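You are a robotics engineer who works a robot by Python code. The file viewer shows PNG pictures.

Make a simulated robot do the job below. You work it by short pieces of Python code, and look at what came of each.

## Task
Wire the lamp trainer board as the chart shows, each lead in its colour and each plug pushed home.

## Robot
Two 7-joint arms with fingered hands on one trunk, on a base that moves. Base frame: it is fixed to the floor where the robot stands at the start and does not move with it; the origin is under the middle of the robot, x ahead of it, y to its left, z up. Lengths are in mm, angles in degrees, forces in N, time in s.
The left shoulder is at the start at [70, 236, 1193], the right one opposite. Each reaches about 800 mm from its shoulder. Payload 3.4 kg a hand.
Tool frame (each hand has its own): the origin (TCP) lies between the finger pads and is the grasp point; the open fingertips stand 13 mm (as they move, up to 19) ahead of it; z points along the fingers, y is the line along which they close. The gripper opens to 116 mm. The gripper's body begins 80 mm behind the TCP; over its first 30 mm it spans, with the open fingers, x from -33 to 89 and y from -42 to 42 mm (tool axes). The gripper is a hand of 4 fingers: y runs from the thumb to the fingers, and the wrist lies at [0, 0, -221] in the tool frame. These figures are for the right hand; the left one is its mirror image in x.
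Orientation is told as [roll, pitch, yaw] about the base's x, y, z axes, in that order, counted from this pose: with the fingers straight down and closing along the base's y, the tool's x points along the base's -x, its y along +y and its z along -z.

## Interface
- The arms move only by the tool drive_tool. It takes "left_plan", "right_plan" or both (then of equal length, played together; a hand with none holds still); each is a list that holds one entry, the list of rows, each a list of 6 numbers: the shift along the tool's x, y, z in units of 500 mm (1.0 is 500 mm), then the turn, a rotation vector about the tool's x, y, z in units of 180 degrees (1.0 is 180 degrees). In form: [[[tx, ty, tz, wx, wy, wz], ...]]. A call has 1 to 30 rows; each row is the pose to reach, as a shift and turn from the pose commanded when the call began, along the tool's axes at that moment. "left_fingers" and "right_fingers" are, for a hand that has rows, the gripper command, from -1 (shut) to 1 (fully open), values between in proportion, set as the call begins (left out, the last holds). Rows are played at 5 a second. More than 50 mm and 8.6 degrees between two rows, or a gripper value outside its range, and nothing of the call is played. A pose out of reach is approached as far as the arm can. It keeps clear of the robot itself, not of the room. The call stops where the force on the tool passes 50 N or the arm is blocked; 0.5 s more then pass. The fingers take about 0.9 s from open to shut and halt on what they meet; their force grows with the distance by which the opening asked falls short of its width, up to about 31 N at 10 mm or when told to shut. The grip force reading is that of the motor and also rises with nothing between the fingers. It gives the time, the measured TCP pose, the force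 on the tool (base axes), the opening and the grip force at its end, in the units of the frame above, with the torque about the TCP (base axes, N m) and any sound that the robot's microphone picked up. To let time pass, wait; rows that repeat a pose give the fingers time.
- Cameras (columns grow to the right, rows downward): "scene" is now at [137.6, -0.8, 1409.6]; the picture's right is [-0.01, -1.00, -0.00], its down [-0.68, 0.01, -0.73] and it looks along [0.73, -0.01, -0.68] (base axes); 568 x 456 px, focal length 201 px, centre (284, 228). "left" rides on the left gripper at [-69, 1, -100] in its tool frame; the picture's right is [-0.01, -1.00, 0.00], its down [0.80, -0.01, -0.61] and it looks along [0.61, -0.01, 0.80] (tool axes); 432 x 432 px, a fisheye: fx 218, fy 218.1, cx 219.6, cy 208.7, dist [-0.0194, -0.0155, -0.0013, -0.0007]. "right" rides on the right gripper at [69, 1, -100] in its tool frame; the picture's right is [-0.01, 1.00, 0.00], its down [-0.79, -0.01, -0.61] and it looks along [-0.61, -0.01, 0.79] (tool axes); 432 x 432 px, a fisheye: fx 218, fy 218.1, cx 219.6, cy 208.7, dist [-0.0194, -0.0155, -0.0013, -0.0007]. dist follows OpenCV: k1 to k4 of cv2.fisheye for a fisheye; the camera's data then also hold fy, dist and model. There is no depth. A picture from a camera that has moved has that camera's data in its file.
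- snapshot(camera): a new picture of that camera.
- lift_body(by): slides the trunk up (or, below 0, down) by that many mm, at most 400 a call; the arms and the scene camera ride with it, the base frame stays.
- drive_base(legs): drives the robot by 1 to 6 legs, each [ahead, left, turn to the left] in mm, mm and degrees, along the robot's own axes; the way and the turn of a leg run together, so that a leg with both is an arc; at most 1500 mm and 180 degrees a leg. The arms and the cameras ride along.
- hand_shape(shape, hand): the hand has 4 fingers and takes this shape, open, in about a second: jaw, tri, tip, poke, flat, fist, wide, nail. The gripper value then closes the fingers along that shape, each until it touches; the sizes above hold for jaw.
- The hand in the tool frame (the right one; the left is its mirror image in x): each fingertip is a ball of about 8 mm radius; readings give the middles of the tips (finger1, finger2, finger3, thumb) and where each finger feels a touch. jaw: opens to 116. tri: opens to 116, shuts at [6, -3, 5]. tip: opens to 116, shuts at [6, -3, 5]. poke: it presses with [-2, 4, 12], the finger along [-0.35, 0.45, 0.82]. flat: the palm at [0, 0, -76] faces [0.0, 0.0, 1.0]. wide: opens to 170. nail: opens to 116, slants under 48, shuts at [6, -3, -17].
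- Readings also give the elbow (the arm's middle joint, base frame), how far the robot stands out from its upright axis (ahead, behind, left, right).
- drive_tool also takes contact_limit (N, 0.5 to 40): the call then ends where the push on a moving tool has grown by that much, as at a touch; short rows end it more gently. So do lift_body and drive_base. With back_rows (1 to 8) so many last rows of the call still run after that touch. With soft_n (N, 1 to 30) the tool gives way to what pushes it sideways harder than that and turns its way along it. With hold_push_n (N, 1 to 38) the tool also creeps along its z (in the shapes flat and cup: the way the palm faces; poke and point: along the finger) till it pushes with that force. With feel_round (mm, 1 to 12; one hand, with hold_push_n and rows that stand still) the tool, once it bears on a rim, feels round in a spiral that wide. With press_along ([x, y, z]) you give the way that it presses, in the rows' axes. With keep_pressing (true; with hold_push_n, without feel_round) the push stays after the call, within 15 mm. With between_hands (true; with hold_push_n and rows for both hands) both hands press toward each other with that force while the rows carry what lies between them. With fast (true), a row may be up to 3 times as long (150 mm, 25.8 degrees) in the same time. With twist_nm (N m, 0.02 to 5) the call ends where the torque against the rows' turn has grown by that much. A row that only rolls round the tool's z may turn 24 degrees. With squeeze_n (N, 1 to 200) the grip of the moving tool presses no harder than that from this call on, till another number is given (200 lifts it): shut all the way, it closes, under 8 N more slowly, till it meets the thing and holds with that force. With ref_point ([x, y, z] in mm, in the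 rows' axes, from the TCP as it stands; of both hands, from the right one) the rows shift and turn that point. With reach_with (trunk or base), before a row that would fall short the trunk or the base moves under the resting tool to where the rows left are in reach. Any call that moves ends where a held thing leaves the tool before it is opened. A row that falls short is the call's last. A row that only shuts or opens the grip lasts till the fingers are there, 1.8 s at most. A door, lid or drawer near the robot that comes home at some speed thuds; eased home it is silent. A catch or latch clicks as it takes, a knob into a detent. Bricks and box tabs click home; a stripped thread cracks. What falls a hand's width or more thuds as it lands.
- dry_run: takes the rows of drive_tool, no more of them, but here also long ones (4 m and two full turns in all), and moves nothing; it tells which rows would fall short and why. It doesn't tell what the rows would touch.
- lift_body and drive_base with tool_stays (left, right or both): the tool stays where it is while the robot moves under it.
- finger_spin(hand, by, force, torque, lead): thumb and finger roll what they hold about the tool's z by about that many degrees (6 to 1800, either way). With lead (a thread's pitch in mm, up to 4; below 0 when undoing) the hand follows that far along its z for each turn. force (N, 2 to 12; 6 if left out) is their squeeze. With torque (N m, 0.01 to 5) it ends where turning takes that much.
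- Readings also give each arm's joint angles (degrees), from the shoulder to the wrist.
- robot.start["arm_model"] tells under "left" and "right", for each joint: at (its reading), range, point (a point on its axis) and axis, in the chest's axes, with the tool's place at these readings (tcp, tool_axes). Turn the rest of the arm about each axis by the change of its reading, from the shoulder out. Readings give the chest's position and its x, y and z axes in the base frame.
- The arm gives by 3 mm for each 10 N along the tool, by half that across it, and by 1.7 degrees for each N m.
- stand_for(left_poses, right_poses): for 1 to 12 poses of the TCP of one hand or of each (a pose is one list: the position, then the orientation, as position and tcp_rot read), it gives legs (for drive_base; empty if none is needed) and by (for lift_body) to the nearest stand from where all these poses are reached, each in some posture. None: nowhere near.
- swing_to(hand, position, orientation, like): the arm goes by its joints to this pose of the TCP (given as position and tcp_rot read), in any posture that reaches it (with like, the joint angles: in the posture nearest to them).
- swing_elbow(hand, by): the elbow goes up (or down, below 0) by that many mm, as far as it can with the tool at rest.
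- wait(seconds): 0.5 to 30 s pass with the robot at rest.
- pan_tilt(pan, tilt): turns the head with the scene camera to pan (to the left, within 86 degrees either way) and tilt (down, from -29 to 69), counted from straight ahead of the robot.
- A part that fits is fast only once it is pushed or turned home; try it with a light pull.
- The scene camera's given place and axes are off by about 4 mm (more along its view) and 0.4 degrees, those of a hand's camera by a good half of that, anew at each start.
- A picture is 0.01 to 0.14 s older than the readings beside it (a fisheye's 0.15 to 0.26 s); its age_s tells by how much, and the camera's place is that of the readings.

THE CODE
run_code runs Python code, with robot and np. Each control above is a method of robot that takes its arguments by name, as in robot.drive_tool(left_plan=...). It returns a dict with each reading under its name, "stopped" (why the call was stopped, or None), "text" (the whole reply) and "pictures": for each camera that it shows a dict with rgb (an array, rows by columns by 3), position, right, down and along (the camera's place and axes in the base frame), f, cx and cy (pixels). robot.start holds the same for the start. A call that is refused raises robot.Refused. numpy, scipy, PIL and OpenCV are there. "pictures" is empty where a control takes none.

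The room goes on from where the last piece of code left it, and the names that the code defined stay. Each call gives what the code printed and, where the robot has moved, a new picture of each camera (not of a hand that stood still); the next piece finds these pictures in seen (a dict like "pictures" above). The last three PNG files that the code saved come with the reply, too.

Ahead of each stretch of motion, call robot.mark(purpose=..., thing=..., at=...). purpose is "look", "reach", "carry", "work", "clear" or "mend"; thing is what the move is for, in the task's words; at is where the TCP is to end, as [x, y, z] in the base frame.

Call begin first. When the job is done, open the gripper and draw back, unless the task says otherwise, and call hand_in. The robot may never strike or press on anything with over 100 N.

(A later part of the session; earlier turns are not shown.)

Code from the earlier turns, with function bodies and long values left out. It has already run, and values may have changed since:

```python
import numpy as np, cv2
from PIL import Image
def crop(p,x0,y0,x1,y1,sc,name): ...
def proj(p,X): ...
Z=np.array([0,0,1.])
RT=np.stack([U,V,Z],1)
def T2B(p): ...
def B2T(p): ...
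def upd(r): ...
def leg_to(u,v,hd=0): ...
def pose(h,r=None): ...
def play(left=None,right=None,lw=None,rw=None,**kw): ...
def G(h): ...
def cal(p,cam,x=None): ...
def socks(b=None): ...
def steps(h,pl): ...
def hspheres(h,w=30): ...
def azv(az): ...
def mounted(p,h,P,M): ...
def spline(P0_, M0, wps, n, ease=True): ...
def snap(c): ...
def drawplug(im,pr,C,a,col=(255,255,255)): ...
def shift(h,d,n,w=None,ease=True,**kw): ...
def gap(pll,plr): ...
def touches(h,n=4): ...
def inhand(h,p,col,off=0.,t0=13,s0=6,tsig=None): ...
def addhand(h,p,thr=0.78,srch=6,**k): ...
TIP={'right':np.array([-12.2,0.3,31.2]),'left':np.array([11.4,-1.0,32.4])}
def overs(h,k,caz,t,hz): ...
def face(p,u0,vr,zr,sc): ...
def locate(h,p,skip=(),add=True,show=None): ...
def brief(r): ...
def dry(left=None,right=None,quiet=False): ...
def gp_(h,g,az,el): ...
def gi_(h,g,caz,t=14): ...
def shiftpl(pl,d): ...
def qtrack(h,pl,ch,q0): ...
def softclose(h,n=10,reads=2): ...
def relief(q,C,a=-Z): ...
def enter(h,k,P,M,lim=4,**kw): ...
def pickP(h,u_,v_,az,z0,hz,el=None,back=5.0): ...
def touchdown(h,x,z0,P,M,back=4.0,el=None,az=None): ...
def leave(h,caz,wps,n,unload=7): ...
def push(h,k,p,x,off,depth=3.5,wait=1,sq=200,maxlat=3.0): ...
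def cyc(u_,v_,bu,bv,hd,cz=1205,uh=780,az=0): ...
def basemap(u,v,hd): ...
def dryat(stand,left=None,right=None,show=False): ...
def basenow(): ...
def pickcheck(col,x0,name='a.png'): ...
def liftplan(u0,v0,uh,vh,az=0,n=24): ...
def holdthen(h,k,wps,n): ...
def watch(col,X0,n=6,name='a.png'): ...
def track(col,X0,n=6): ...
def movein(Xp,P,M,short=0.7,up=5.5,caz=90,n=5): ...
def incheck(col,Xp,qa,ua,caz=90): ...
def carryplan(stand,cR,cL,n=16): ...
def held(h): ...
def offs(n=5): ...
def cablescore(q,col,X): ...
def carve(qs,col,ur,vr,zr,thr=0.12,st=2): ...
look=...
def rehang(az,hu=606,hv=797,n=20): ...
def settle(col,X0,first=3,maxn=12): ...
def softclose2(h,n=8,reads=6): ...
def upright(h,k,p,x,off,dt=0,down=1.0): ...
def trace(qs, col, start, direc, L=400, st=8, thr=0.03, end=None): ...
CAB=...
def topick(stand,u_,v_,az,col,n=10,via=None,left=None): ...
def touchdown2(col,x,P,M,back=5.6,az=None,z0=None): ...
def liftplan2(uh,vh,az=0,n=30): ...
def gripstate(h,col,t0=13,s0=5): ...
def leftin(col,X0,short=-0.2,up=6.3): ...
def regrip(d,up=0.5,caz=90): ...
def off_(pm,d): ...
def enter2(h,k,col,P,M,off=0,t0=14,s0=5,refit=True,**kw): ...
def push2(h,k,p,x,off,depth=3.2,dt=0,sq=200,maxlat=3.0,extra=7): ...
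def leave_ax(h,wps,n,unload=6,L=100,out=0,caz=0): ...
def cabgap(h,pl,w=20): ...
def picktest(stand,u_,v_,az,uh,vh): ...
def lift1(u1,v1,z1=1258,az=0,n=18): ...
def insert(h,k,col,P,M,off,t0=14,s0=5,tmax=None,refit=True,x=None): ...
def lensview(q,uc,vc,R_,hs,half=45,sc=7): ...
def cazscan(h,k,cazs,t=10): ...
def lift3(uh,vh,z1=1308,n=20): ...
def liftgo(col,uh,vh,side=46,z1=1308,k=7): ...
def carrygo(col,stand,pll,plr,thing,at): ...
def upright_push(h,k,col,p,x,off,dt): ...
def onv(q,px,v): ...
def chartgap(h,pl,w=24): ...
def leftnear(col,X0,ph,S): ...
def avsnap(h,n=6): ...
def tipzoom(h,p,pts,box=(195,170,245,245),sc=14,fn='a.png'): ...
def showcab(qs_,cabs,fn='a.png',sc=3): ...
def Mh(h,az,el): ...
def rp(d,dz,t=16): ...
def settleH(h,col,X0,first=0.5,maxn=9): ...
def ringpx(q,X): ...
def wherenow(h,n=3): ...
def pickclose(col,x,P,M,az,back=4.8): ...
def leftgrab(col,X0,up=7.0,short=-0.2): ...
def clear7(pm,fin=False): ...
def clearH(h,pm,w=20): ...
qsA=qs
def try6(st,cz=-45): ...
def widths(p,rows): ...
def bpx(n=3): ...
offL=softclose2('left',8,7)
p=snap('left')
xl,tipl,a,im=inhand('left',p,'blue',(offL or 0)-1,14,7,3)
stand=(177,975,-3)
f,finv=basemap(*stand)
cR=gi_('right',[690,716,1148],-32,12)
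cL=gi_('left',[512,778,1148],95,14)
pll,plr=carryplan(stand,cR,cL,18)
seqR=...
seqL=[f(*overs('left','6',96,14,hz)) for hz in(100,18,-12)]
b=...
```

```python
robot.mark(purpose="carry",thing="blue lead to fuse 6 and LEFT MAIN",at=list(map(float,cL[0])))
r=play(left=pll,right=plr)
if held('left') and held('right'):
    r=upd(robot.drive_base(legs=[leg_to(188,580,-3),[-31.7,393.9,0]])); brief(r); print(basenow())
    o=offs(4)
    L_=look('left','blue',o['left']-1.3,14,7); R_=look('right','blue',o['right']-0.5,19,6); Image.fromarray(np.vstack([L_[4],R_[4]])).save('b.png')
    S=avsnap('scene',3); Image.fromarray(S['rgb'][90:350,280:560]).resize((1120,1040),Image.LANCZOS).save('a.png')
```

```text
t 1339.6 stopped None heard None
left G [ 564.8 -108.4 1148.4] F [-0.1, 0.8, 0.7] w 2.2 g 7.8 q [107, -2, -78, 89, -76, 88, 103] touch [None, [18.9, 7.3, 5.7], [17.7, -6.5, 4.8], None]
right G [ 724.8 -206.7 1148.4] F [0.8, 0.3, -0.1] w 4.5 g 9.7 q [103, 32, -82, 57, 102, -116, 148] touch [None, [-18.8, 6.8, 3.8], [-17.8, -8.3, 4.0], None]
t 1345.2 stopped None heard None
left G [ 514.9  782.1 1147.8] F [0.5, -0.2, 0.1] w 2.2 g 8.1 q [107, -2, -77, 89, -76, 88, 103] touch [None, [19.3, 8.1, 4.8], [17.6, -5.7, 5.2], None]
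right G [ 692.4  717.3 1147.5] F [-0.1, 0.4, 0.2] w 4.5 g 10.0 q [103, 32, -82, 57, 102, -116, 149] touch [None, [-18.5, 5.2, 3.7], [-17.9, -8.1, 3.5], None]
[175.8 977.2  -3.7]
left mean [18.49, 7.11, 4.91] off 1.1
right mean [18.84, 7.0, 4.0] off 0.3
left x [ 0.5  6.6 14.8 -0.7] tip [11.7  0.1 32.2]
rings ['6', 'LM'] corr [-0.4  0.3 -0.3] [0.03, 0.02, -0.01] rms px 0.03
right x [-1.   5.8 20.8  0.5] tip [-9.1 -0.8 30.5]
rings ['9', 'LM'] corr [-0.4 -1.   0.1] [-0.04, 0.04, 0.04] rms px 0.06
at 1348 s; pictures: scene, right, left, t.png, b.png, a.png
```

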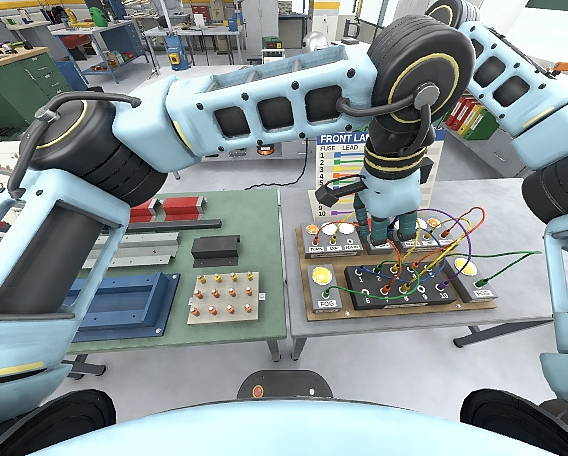

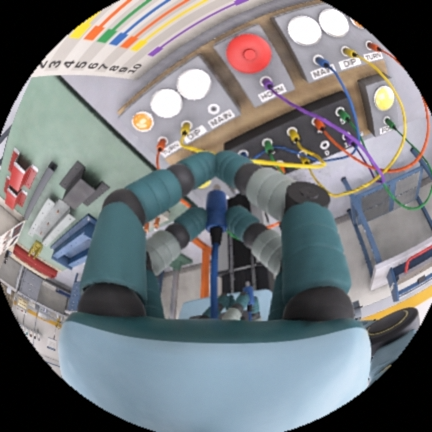

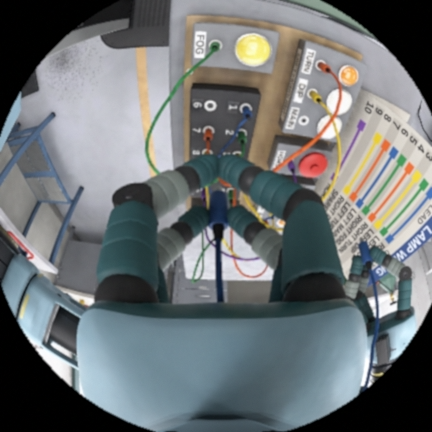

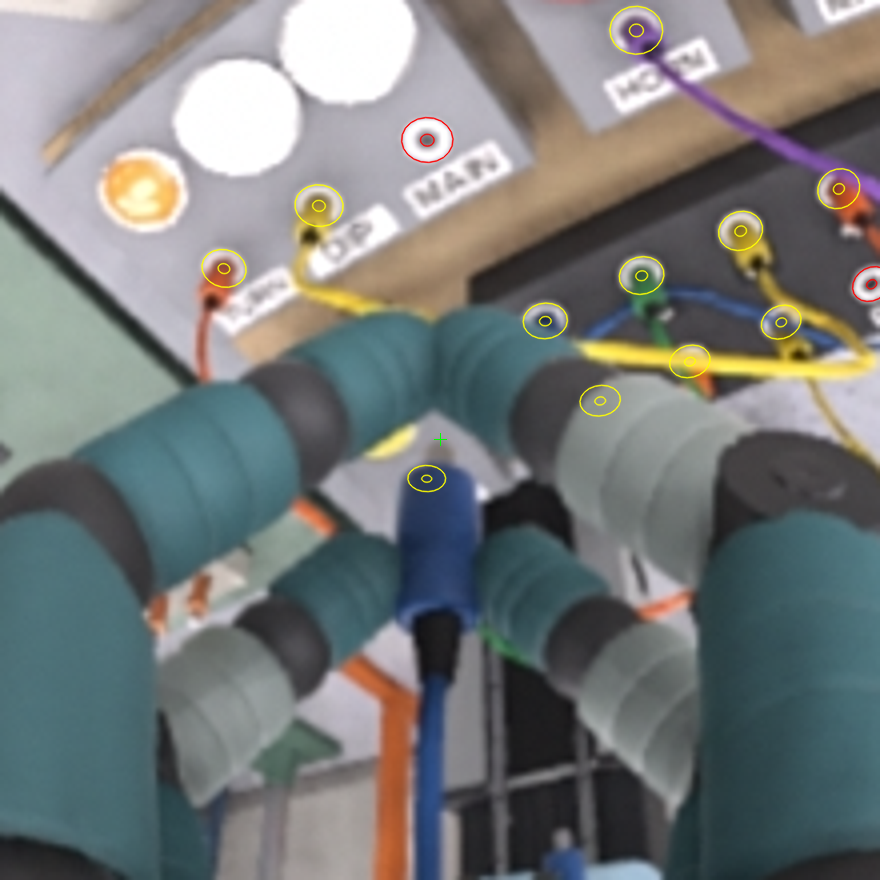

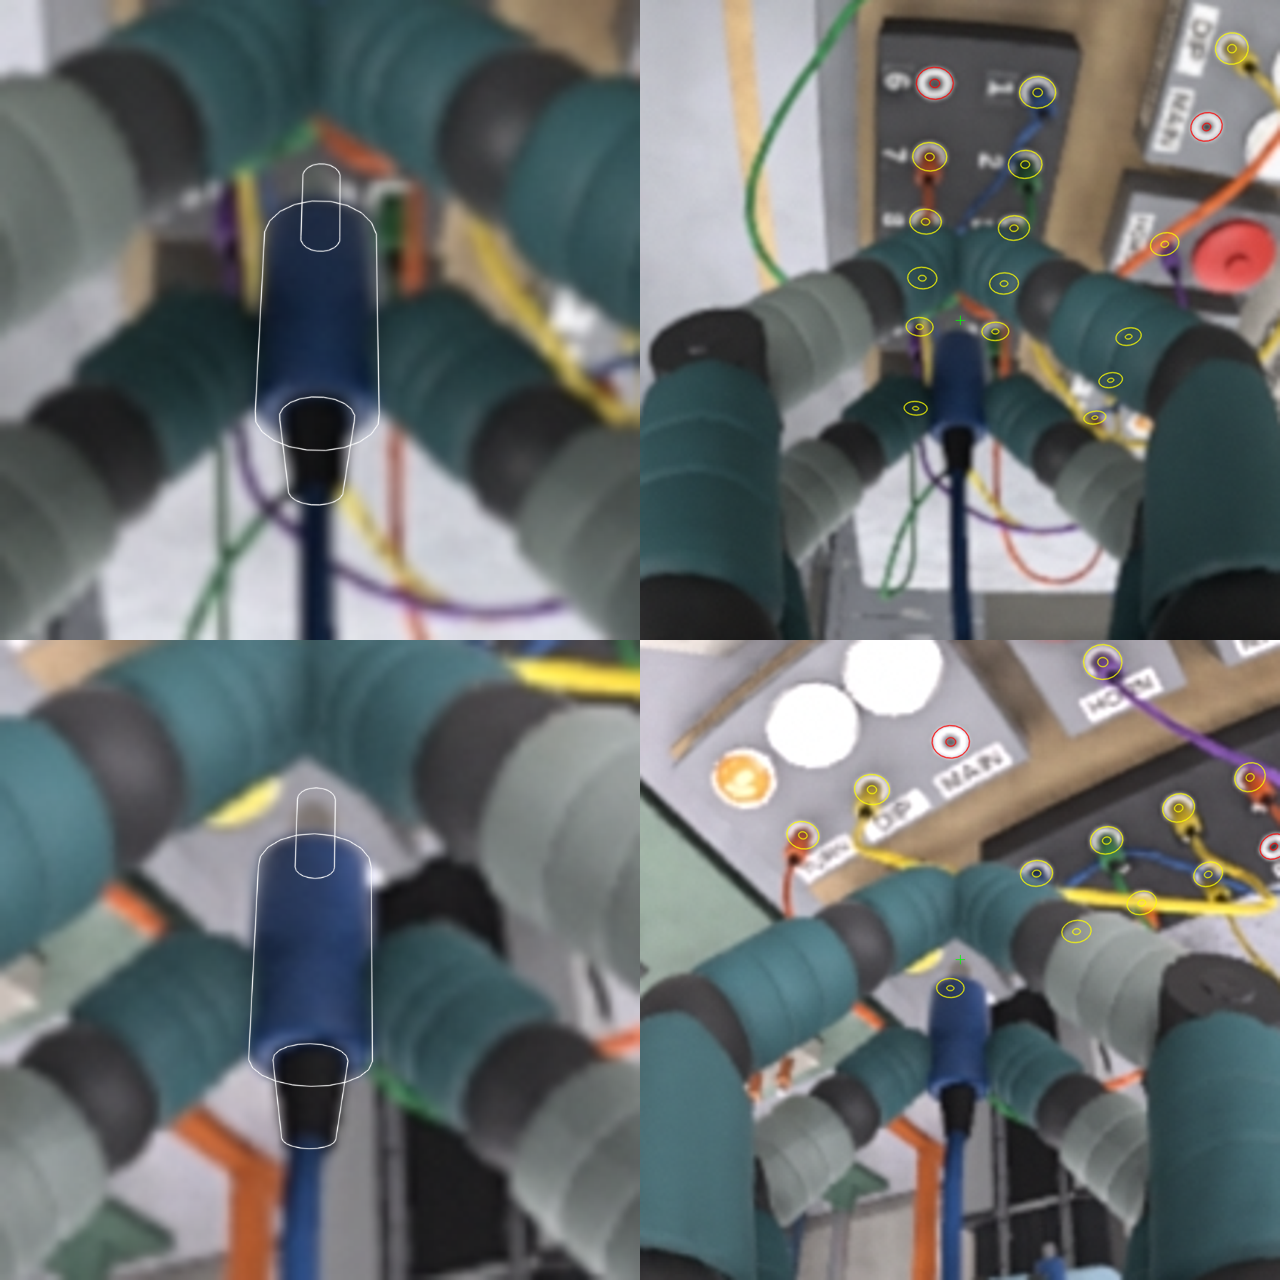

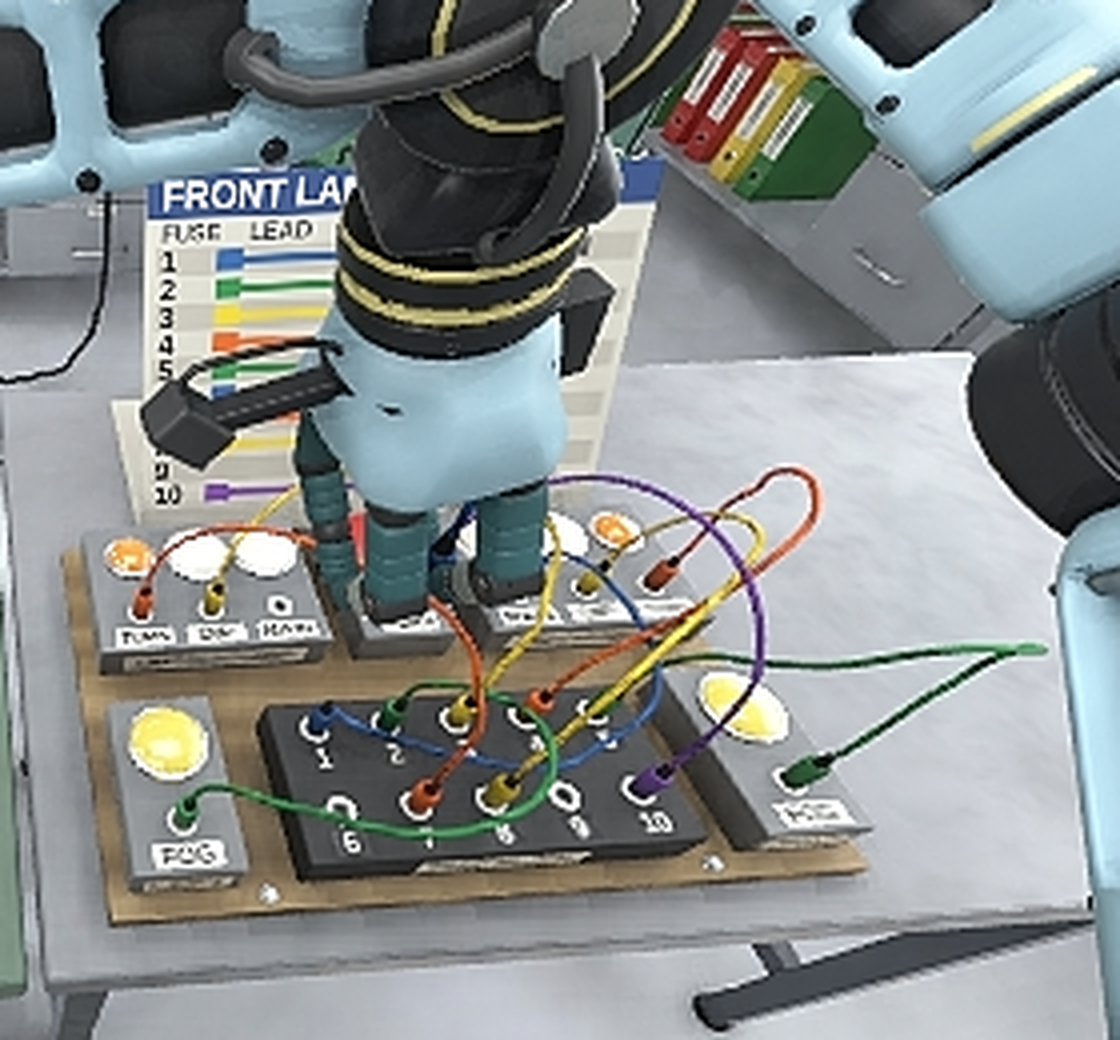

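```python
qs=cal(S,'scene'); ql=cal(mounted(L_[0],'left',L_[2],L_[3]),'left'); qr=cal(mounted(R_[0],'right',R_[2],R_[3]),'right')
cg=trace([ql,qs,qsA],'green',[502,853,934],[0,0,1],L=376); print(np.round(cg[::3]).astype(int).tolist(), cg[-1])
co=trace([ql,qs,qsA],'orange',[666,853,934],[0,0,1],L=376); print(np.round(co[::3]).astype(int).tolist(), co[-1])
cy=trace([qr,qsA,ql],'yellow',[666,798,934],[0,0,1],L=376); print(np.round(cy[::3]).astype(int).tolist(), cy[-1])
showcab([ql,qsA,qr],{'purple10':cy,'o':co,'g':cg})
```

```text
[[502, 853, 934], [498, 848, 957], [489, 841, 977], [476, 830, 995], [463, 815, 1008], [452, 797, 1019], [441, 777, 1028], [436, 757, 1039], [440, 735, 1045], [449, 713, 1040], [465, 696, 1035], [486, 686, 1028], [505, 678, 1016], [520, 674, 999], [532, 665, 980], [541, 659, 959]] [548.5 653.9 945.4]
[[666, 853, 934], [668, 849, 957], [660, 846, 979], [652, 839, 1001], [645, 825, 1019], [633, 809, 1032], [618, 802, 1049], [601, 800, 1065], [585, 801, 1083], [572, 811, 1101], [556, 809, 1118], [539, 806, 1135], [524, 810, 1153], [509, 822, 1166], [488, 829, 1176], [472, 828, 1193]] [ 462.1  826.2 1205.5]
[[666, 798, 934], [664, 799, 958], [668, 790, 979], [676, 777, 998], [677, 763, 1017], [676, 745, 1032], [670, 726, 1045], [660, 706, 1054], [647, 688, 1063], [636, 668, 1068], [623, 648, 1064], [606, 636, 1053], [591, 631, 1035], [582, 631, 1013], [571, 633, 992], [563, 640, 971]] [563.8 645.9 955.8]
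at 1348 s; pictures: none, as the robot has not moved
```

```python
CAB['green2']=np.vstack([cg[:39],[[535,680,990],[552,692,965],[560,698,934]]])
CAB['yellow3']=np.vstack([cy,[560,648,934]])
o7=CAB['orange7']; CAB['orange7']=np.vstack([o7[:10],[[612,792,1050]],co[:16][::-1]])
def clr(h,pm,w=14):
    c_,rad=hspheres(h,w); c_=np.vstack([c_,TIP[h],TIP[h]*0.6+G(h)*0.4]); rad=np.r_[rad,3,7]; P,M=pm; o={}
    for k,cb in CAB.items():
        d=np.vstack([np.linspace(a,b,4) for a,b in zip(cb[:-1],cb[1:])])@RT.T
        o[k]=float((np.linalg.norm((P+c_@M.T)[:,None]-d[None],axis=2)-rad[:,None]).min()-2)
    k=min(o,key=o.get); return k[0]+str(round(o[k]))
HZ=(170,140,110,90,70,50,35,18,0,-10)
for caz in(85,92,100):
    for d in((0,0),(5,10)): print('L',caz,d,[clr('left',off_(overs('left','6',caz,14,hz),T2B([d[0],d[1],0]))) for hz in HZ])
for caz in(-36,-46):
  for t in (13,18):
    for d in((0,0),(12,-8),(24,-14),(34,-16)): print('R',caz,t,d,[clr('right',off_(overs('right','LM',caz,t,hz),T2B([d[0],d[1],0]))) for hz in HZ])
```

```text
L 85 (0, 0) ['o36', 'o19', 'o13', 'o7', 'g11', 'g1', 'g5', 'g3', 'g4', 'g9']
L 85 (5, 10) ['o37', 'o22', 'o17', 'o12', 'g15', 'g1', 'g1', 'g6', 'g0', 'g3']
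L 92 (0, 0) ['o37', 'o20', 'o16', 'o11', 'g8', 'g-2', 'g5', 'g-2', 'g3', 'g6']
L 92 (5, 10) ['o37', 'o23', 'o20', 'o16', 'g11', 'g-3', 'g1', 'g0', 'g-2', 'g3']
L 100 (0, 0) ['o37', 'o21', 'o19', 'g14', 'g4', 'g-3', 'g4', 'g-5', 'g4', 'g2']
L 100 (5, 10) ['o38', 'o25', 'o24', 'g15', 'g7', 'g-5', 'g2', 'g-5', 'g-1', 'g3']
R -36 13 (0, 0) ['y26', 'y6', 'y3', 'y-3', 'y-7', 'y-11', 'y-6', 'y-11', 'y-7', 'y-2']
R -36 13 (12, -8) ['y23', 'y-1', 'y-3', 'y-4', 'y-1', 'y-2', 'y3', 'y3', 'y6', 'y10']
R -36 13 (24, -14) ['y27', 'y9', 'y3', 'y6', 'y8', 'y12', 'y14', 'y17', 'y19', 'y22']
R -36 13 (34, -16) ['y34', 'y17', 'y11', 'y14', 'y16', 'y21', 'y23', 'y27', 'y28', 'y31']
R -36 18 (0, 0) ['y26', 'y6', 'y2', 'y-6', 'y-4', 'y-7', 'y1', 'y0', 'y4', 'y9']
R -36 18 (12, -8) ['y23', 'y-1', 'y-3', 'y0', 'y3', 'y7', 'y11', 'y14', 'y18', 'y21']
R -36 18 (24, -14) ['y27', 'y10', 'y5', 'y10', 'y14', 'y21', 'y23', 'y27', 'y30', 'y33']
R -36 18 (34, -16) ['y34', 'y19', 'y13', 'y18', 'y22', 'y30', 'y32', 'y37', 'p38', 'p36']
R -46 13 (0, 0) ['y26', 'y6', 'y1', 'y-4', 'y-4', 'y-6', 'y-9', 'y-13', 'y-7', 'y-4']
R -46 13 (12, -8) ['y23', 'y-1', 'y-2', 'y-6', 'y-2', 'y-7', 'y0', 'y2', 'y6', 'y9']
R -46 13 (24, -14) ['y27', 'y9', 'y1', 'y1', 'y2', 'y6', 'y9', 'y15', 'y18', 'y22']
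R -46 13 (34, -16) ['y34', 'y16', 'y8', 'y10', 'y10', 'y16', 'y18', 'y25', 'y27', 'y30']
R -46 18 (0, 0) ['y26', 'y6', 'y0', 'y-4', 'y-1', 'y-13', 'y-2', 'y-2', 'y4', 'y8']
R -46 18 (12, -8) ['y23', 'y-1', 'y-4', 'y-6', 'y0', 'y1', 'y7', 'y12', 'y17', 'p19']
R -46 18 (24, -14) ['y27', 'y10', 'y2', 'y6', 'y8', 'y15', 'y18', 'y26', 'p26', 'p25']
R -46 18 (34, -16) ['y34', 'y18', 'y10', 'y14', 'y16', 'y24', 'y27', 'y35', 'p34', 'p33']
at 1348 s; pictures: none, as the robot has not moved
```

```python
wR=[off_(overs('right','LM',cz_,t_,hz),T2B([du,dv,0])) for hz,du,dv,cz_,t_ in((150,33,-18,-38,15),(80,33,-16,-45,18),(52,25,-13,-48,18),(32,11,-6,-49,18),(18,0,0,-49,18))]
plr=spline(*pose('right'),wR,17)
pll=spline(*pose('left'),[off_(overs('left','6',94,14,120),T2B([4,8,0])),off_(overs('left','6',94,14,55),T2B([4,-2,0])),overs('left','6',94,14,18)],17)
print(steps('left',pll),steps('right',plr),gap(pll,plr)); print([clr('left',pm) for pm in pll]); print([clr('right',pm) for pm in plr])
if dry(pll,plr):
    robot.mark(purpose="carry",thing="blue plugs to fuse 6 and LEFT MAIN",at=list(map(float,plr[-1][0])))
    r=play(left=pll,right=plr)
    if held('left') and held('right'):
        o=offs(3); pR,xr,PR,MR,imr=look('right','blue',o['right']-0.5,20,6); print(B2T(PR+MR@TIP['right']-socks()['LM']))
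        pL,xl,PL,ML,iml=look('left','blue',o['left']-1.3,15,7); print(B2T(PL+ML@TIP['left']-socks()['6'])); Image.fromarray(np.vstack([iml,imr])).save('a.png')
    S=snap('scene'); Image.fromarray(S['rgb'][150:350,280:520]).resize((1080,900),Image.LANCZOS).save('b.png')
```

```text
(np.float64(13.700168370797375), np.float64(0.11721116065869508)) (np.float64(14.283928736709814), np.float64(1.523774245996741)) ([150, 148, 147, 146, 145, 144, 143, 142, 140, 139, 137, 132, 126, 119, 112, 106, 101], [189, 189, 190, 191, 191, 192, 192, 193, 193, 192, 192, 189, 184, 178, 172, 167, 162])
['o66', 'o59', 'o53', 'o47', 'o38', 'o31', 'o26', 'o23', 'o19', 'o14', 'o12', 'g13', 'g5', 'g2', 'g6', 'g3', 'g-3']
['y61', 'y53', 'y44', 'y35', 'y28', 'y22', 'y14', 'y9', 'y12', 'y13', 'y14', 'y15', 'y14', 'y9', 'y7', 'y3', 'y-3']
t 1351.6 stopped None heard None
left G [501.3 747.9 946.2] F [0.5, -0.6, 0.1] w 2.2 g 7.8 q [91, -9, -98, 89, -93, 68, 106] touch [None, [18.7, 8.1, 4.2], [17.4, -6.1, 5.1], None]
right G [663.5 743.2 946. ] F [0.1, 0.4, 0.5] w 4.5 g 10.1 q [87, 44, -94, 77, 107, -87, 167] touch [None, [-18.5, 5.9, 4.6], [-18.1, -7.7, 4.6], None]
left mean [18.58, 6.97, 5.2] off 0.9
right mean [18.35, 6.93, 4.1] off 1.4
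right x [-1.2  5.1 17.6 -1.2] tip [-9.8 -1.7 30. ]
rings ['9'] corr [ 0.1 -0.9  0.2] [-0.01, 0.01, 0.04] rms px 0.06
[-1.  -1.  19.4]
left x [ 0.6  6.8 18.7 -0.4] tip [10.   0.4 31.9]
rings ['LM'] corr [-0.1 -0.6  0.4] [-0.01, -0.01, -0.02] rms px 0.04
[-1.5  1.1 18.8]
at 1353 s; pictures: scene, right, left, t.png, a.png, b.png
```

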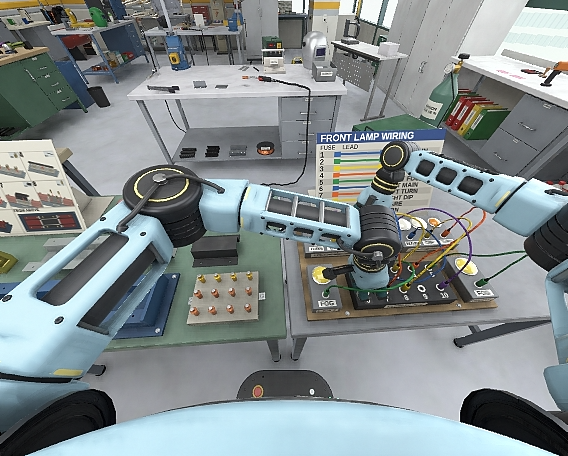

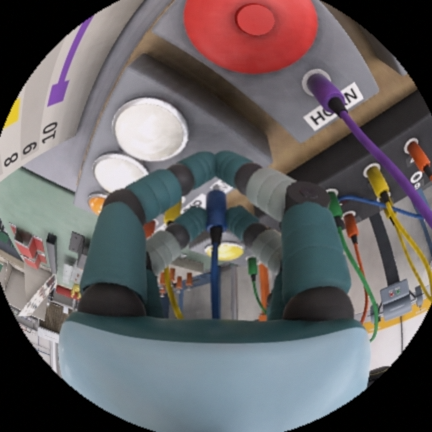

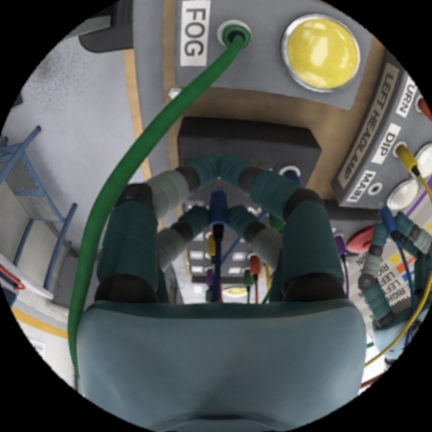

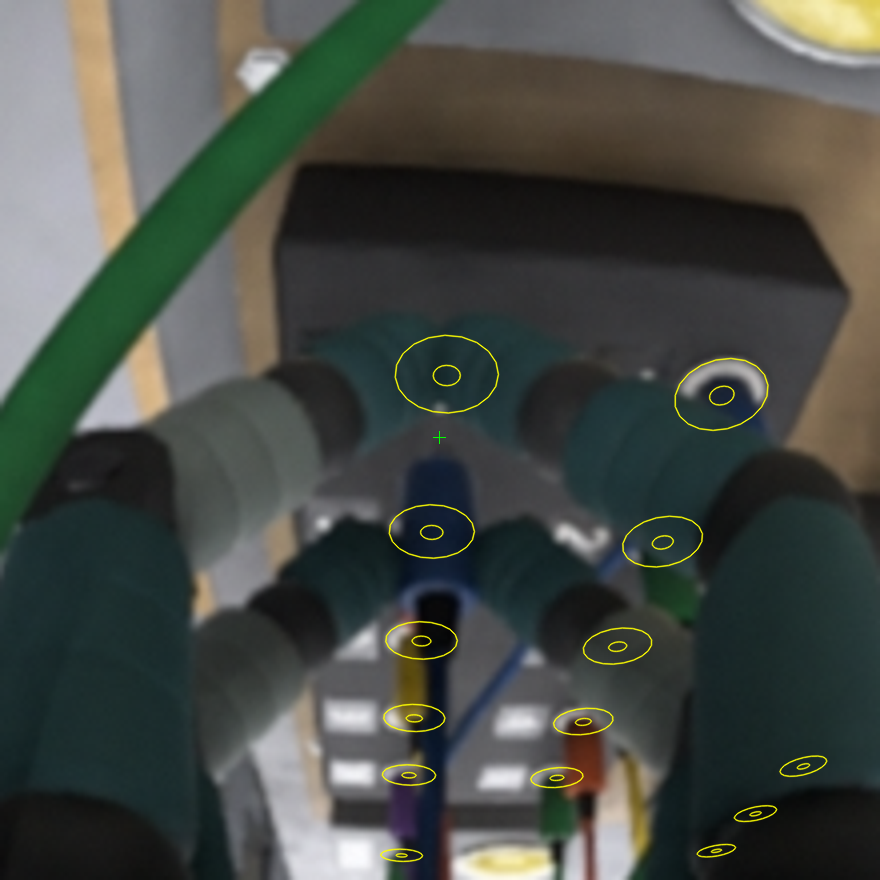

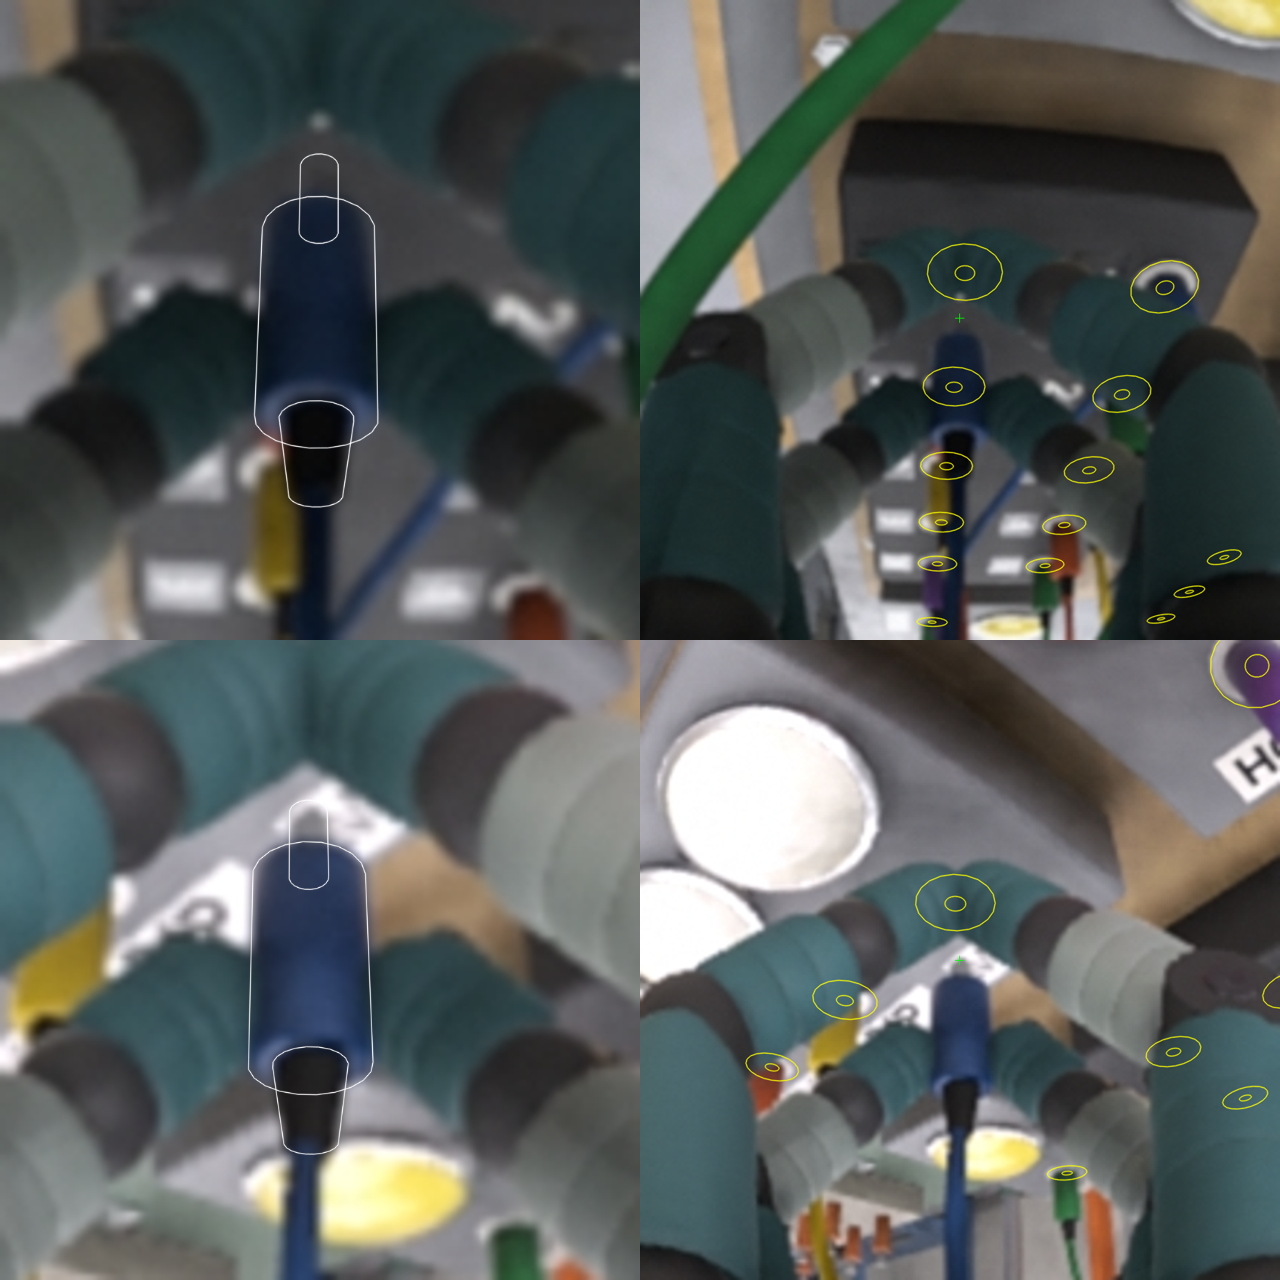

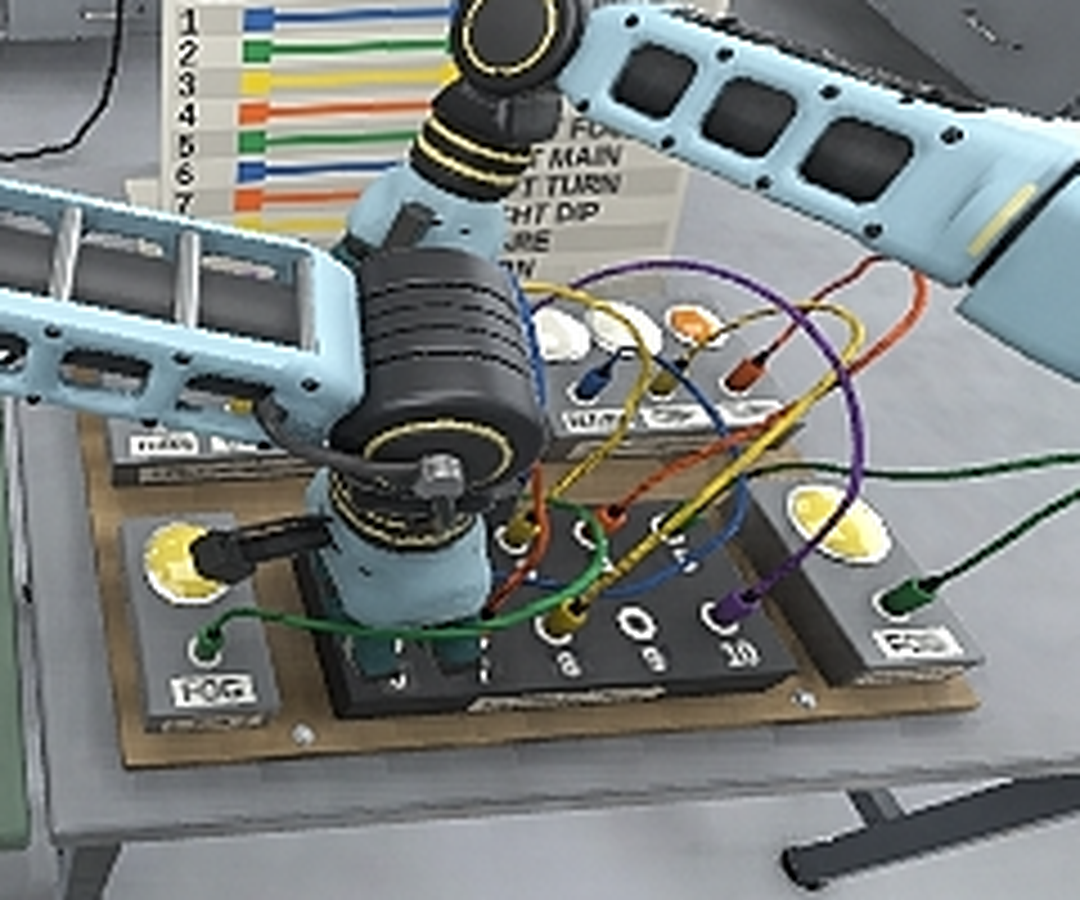

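```python
pL=avsnap('left',8)
x0_,tip0,a0,im=inhand('left',L_[0],'blue',-0.3,14,7,4); print(x0_,tip0)
x1_,tip1,a1,im=inhand('left',pL,'blue',-0.3,15,7,1.5); print(x1_,tip1)
def enh(p,box=(195,172,245,250),sc=12):
    x0,y0,x1,y1=box; c=p['rgb'][y0:y1,x0:x1].astype(float); c=np.clip((c/255)**0.6*400-60,0,255).astype(np.uint8)
    im=np.array(Image.fromarray(c).resize(((x1-x0)*sc,(y1-y0)*sc),Image.LANCZOS)); q=cal(mounted(p,'left',np.zeros(3),np.eye(3)),'left')
    drawplug(im,lambda X:(proj(q,X)-[x0,y0]+0.5)*sc,tip0-a0*22.5,a0); return im
Image.fromarray(np.hstack([enh(L_[0]),enh(pL)])).save('a.png')
```

```text
[ 0.5  6.8 15.3 -0.6] [11.6  0.1 32.3]
[ 0.6  6.6 16.4 -0.6] [11.   0.3 32. ]
at 1353 s; pictures: a.png
```

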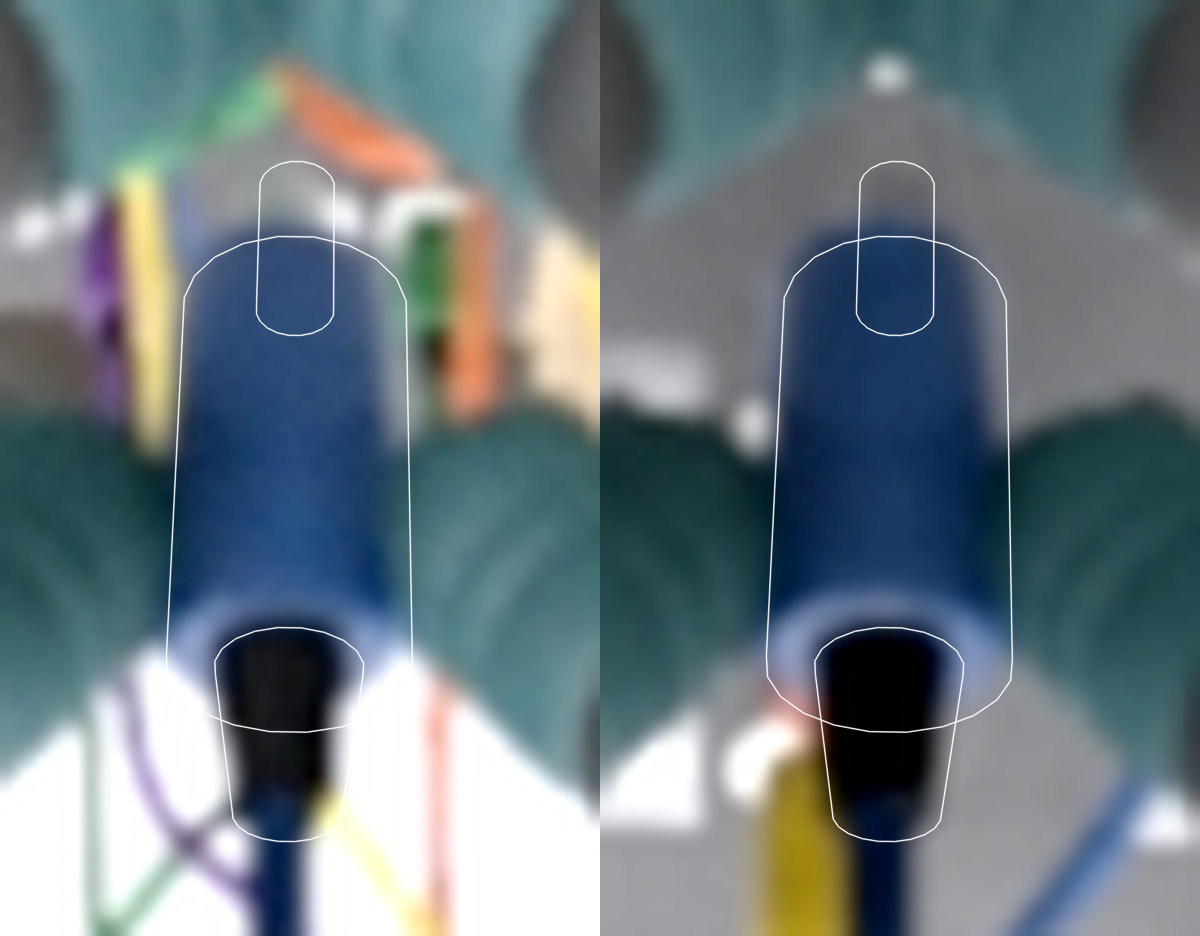

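```python
TIP['left']=np.array([11.6,0.5,32.7]); PL,ML=locate('left',pL,add=False); xl=np.array([0.6,7.2,15,0])
pL,xl,ok=insert('left','6','blue',PL,ML,-0.4,15,7.2,tmax=14,refit=False,x=xl); print(ok)
```

```text
rings ['LM'] corr [-0.1 -0.6  0.4] [-0.01, -0.01, -0.02] rms px 0.04
t 1355.5 stopped stopped in row 9 (left hand): the force on the tool changed by as much as was asked; the commanded pose now lies on the row's line, as far along as the tool got heard None
left G [502.3 746.7 926.2] F [-0.2, -0.5, -0.7] w 2.2 g 8.1 q [89, -10, -100, 88, -94, 66, 106] touch [None, [18.8, 6.8, 5.4], [17.3, -5.9, 5.5], None]
right G [663.1 743.3 946.1] F [0.3, 0.0, 0.4] w 4.5 g 9.9 q [87, 44, -94, 77, 107, -87, 167] touch [None, [-19.2, 6.1, 3.6], [-17.7, -8.3, 4.1], None]
rings ['LM'] corr [-0.5  0.1 -0.9] [0.02, 0.03, 0.0] rms px 0.05
tip - socket [-0.3 -0.5 -2.6]
rings ['LM'] corr [-0.5  0.1 -0.9] [0.02, 0.03, 0.0] rms px 0.05
x None tip-socket [-0.3 -0.5 -2.6] t 13.8 G [502.2 746.6 926. ]
rings ['LM'] corr [-0.5  0.1 -0.9] [0.02, 0.03, 0.0] rms px 0.05
depth 2.6 seat 17.6 dt 0
rings ['LM'] corr [-0.5  0.1 -0.9] [0.02, 0.03, 0.0] rms px 0.05
grip off axis [-0.4 -1.3  0. ]
t 1357.4 stopped None heard snap
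left G [502.3 748.7 918.4] F [-2.6, 0.4, 14.0] w 3.6 g 30.9 q [88, -9, -101, 88, -95, 65, 106] touch [None, [18.6, 7.6, 3.7], [19.4, -6.0, 4.1], None]
right G [662.1 743.7 947.7] F [0.4, -0.2, 0.2] w 4.5 g 9.6 q [87, 44, -94, 77, 107, -87, 167] touch [None, [-19.4, 5.2, 4.4], [-18.0, -7.4, 4.1], None]
down 7.8
rings ['LM'] corr [-0.3 -0.1 -0.4] [0.01, 0.02, -0.0] rms px 0.03
tip - socket [ -0.3   0.9 -10.3]
SNAP 6
True
at 1357 s; pictures: scene, left, a.png
```

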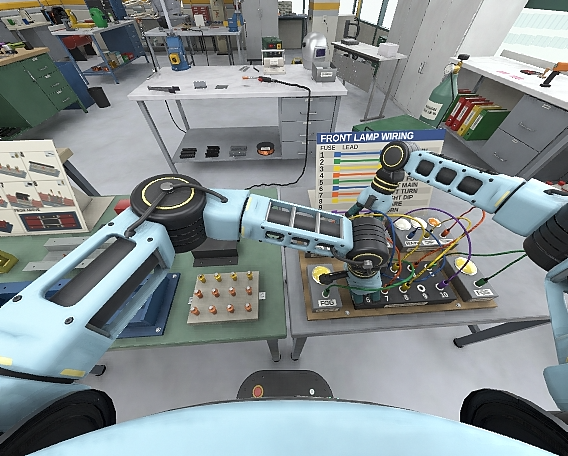

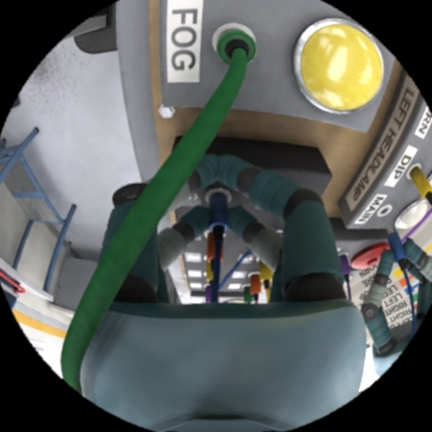

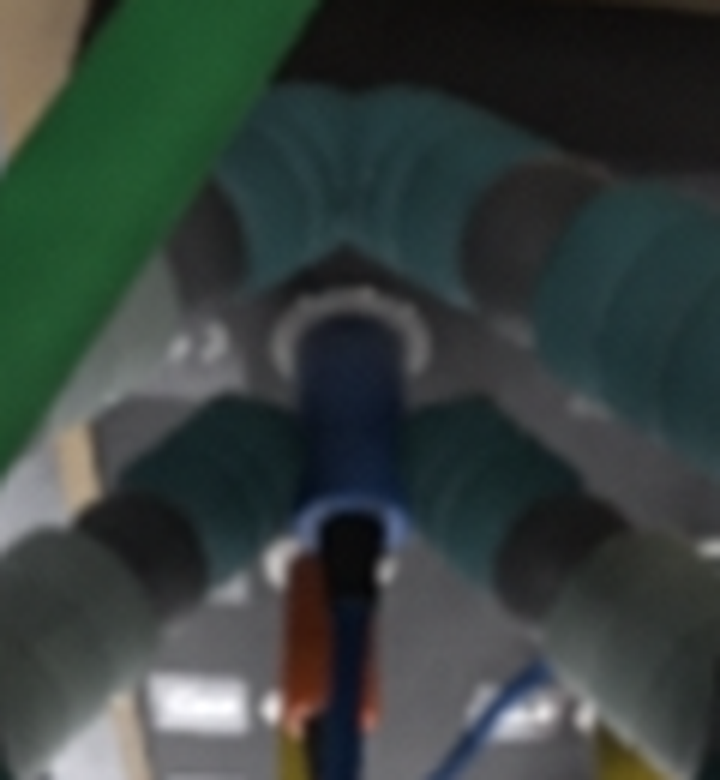

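```python
pR=avsnap('right',4); xr,tip,a,im=inhand('right',pR,'blue',0.4,19,5.5,4); PR,MR=locate('right',pR,add=False); TIP['right']=tip+[-0.3,0,0]; print(xr,tip,B2T(PR+MR@TIP['right']-socks()['LM']))
pR,xr2,e=enter2('right','LM','blue',PR,MR,0.4,18,5.4); print(e)
```

```text
rings ['9'] corr [ 0.2 -0.6 -0.1] [-0.0, -0.01, 0.03] rms px 0.04
[-1.2  5.3 17.7 -1. ] [-10.2  -1.7  30.4] [-2.3 -0.2 19.8]
t 1359.8 stopped stopped in row 9 (right hand): the force on the tool changed by as much as was asked; the commanded pose now lies on the row's line, as far along as the tool got heard None
left G [502.2 748.1 919.1] F [-2.4, 1.4, 2.6] w 3.6 g 31.5 q [88, -9, -101, 89, -96, 65, 106] touch [None, [18.9, 8.0, 3.4], [19.1, -5.7, 3.7], None]
right G [664.  742.9 924.9] F [0.3, -0.2, 0.4] w 4.6 g 10.6 q [85, 43, -94, 75, 106, -85, 166] touch [None, [-18.1, 5.1, 3.8], [-17.9, -8.0, 4.6], None]
rings ['9'] corr [ 0.1  0.1 -0.3] [0.0, -0.01, -0.0] rms px 0.02
tip - socket [-0.2 -0.1 -3. ]
rings ['9'] corr [ 0.1  0.1 -0.3] [0.0, -0.01, -0.0] rms px 0.02
x [-1.2  5.  21.6 -0.5] tip-socket [ 1.  -1.9 -2.7] t 18.0 G [664.1 742.5 923.8]
[-0.2 -0.1 -3. ]
at 1360 s; pictures: scene, right, a.png
```

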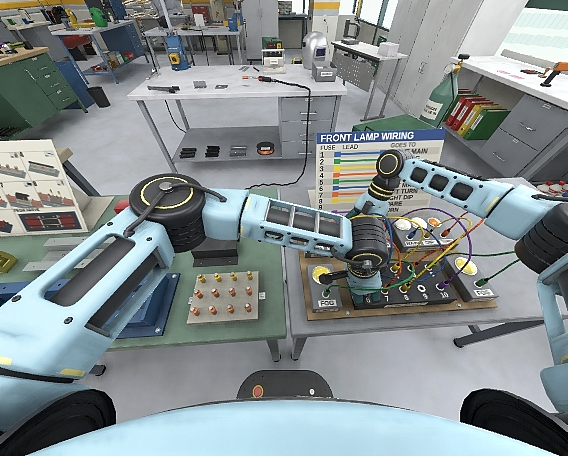

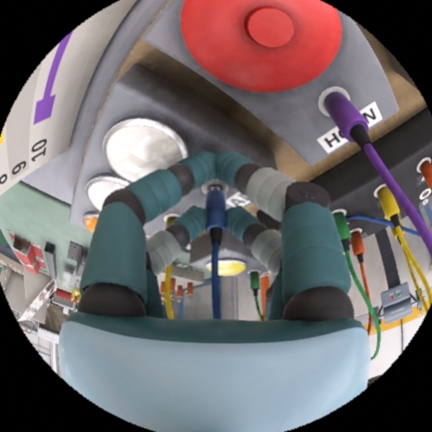

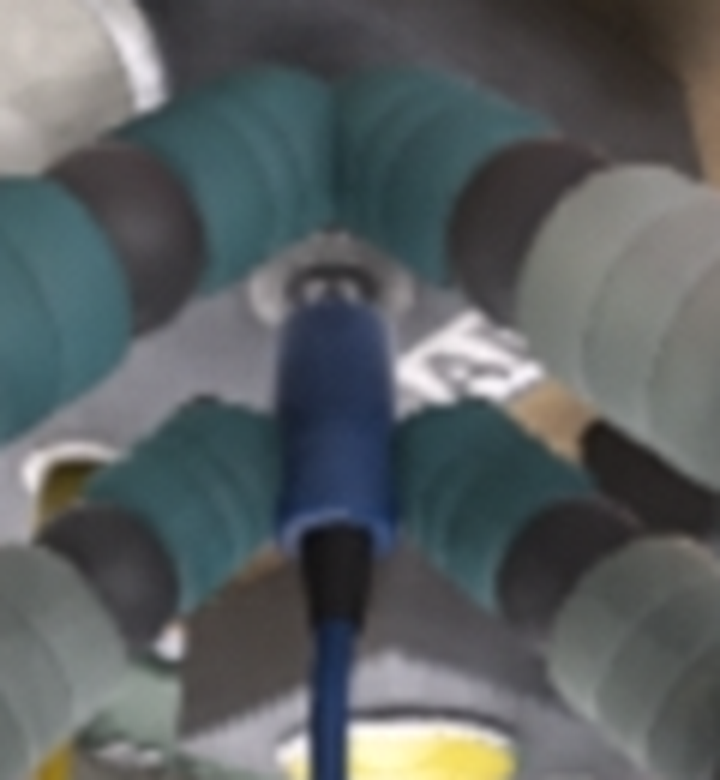

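```python
robot.mark(purpose="work",thing="blue plug into LEFT MAIN",at=list(map(float,pose('right')[0]-Z*8)))
r=play(right=upright('right','LM',pR,xr,0.3,dt=7),contact_limit=6)
pR=snap('right'); P,M=locate('right',pR,add=False); x,tip,a,im=inhand('right',pR,'blue',0.0,12,5.3,2); TIP['right']=tip; e=B2T(P+M@tip-socks()['LM']); print(x,e,B2T(P+M@G('right')))
if -6<e[2]<-1.5 and np.hypot(e[0],e[1])<2.6 and held('right'): pR,e=push2('right','LM',pR,x,0.2,-e[2],dt=0)
else: crop(pR,160,140,280,270,6,'a.png')
```

```text
rings ['9'] corr [ 0.1  0.1 -0.3] [0.0, -0.01, -0.0] rms px 0.02
grip off axis [-0.4 -0.6  0. ]
idle dz 4.5
t 1361.1 stopped None heard None
left G [502.2 748.2 919.1] F [-2.4, 0.3, 2.6] w 3.5 g 31.1 q [88, -9, -101, 88, -95, 65, 106] touch [None, [18.5, 7.5, 3.8], [19.3, -5.2, 3.7], None]
right G [662.9 744.2 923.7] F [-0.5, 0.9, 2.6] w 4.6 g 9.8 q [86, 45, -96, 83, 100, -83, 172] touch [None, [-20.0, 5.0, 3.4], [-19.2, -7.8, 4.1], None]
rings [] corr [0. 0. 0.] [0.0, 0.0, 0.0] rms px None
[-1.3  5.1 14.4 -0.5] [ 0.4  0.8 -2.9] [663.8 744.6 923.7]
rings [] corr [0. 0. 0.] [0.0, 0.0, 0.0] rms px None
grip off axis [-0.8  1.7  0. ]
t 1363.0 stopped None heard snap
left G [502.  748.4 919.1] F [-0.7, -1.9, 2.9] w 3.5 g 30.6 q [88, -9, -101, 88, -95, 65, 106] touch [None, [18.8, 6.5, 3.7], [19.7, -5.3, 3.7], None]
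right G [664.8 743.1 916.4] F [0.4, 2.4, 16.1] w 5.0 g 31.2 q [85, 45, -96, 81, 100, -82, 171] touch [None, [-18.7, 4.5, 2.7], [-19.4, -9.1, 3.3], None]
down 7.3
rings [] corr [0. 0. 0.] [0.0, 0.0, 0.0] rms px None
tip - socket [  1.5  -0.  -10.6]
SNAP LM
at 1363 s; pictures: scene, right, a.png
```

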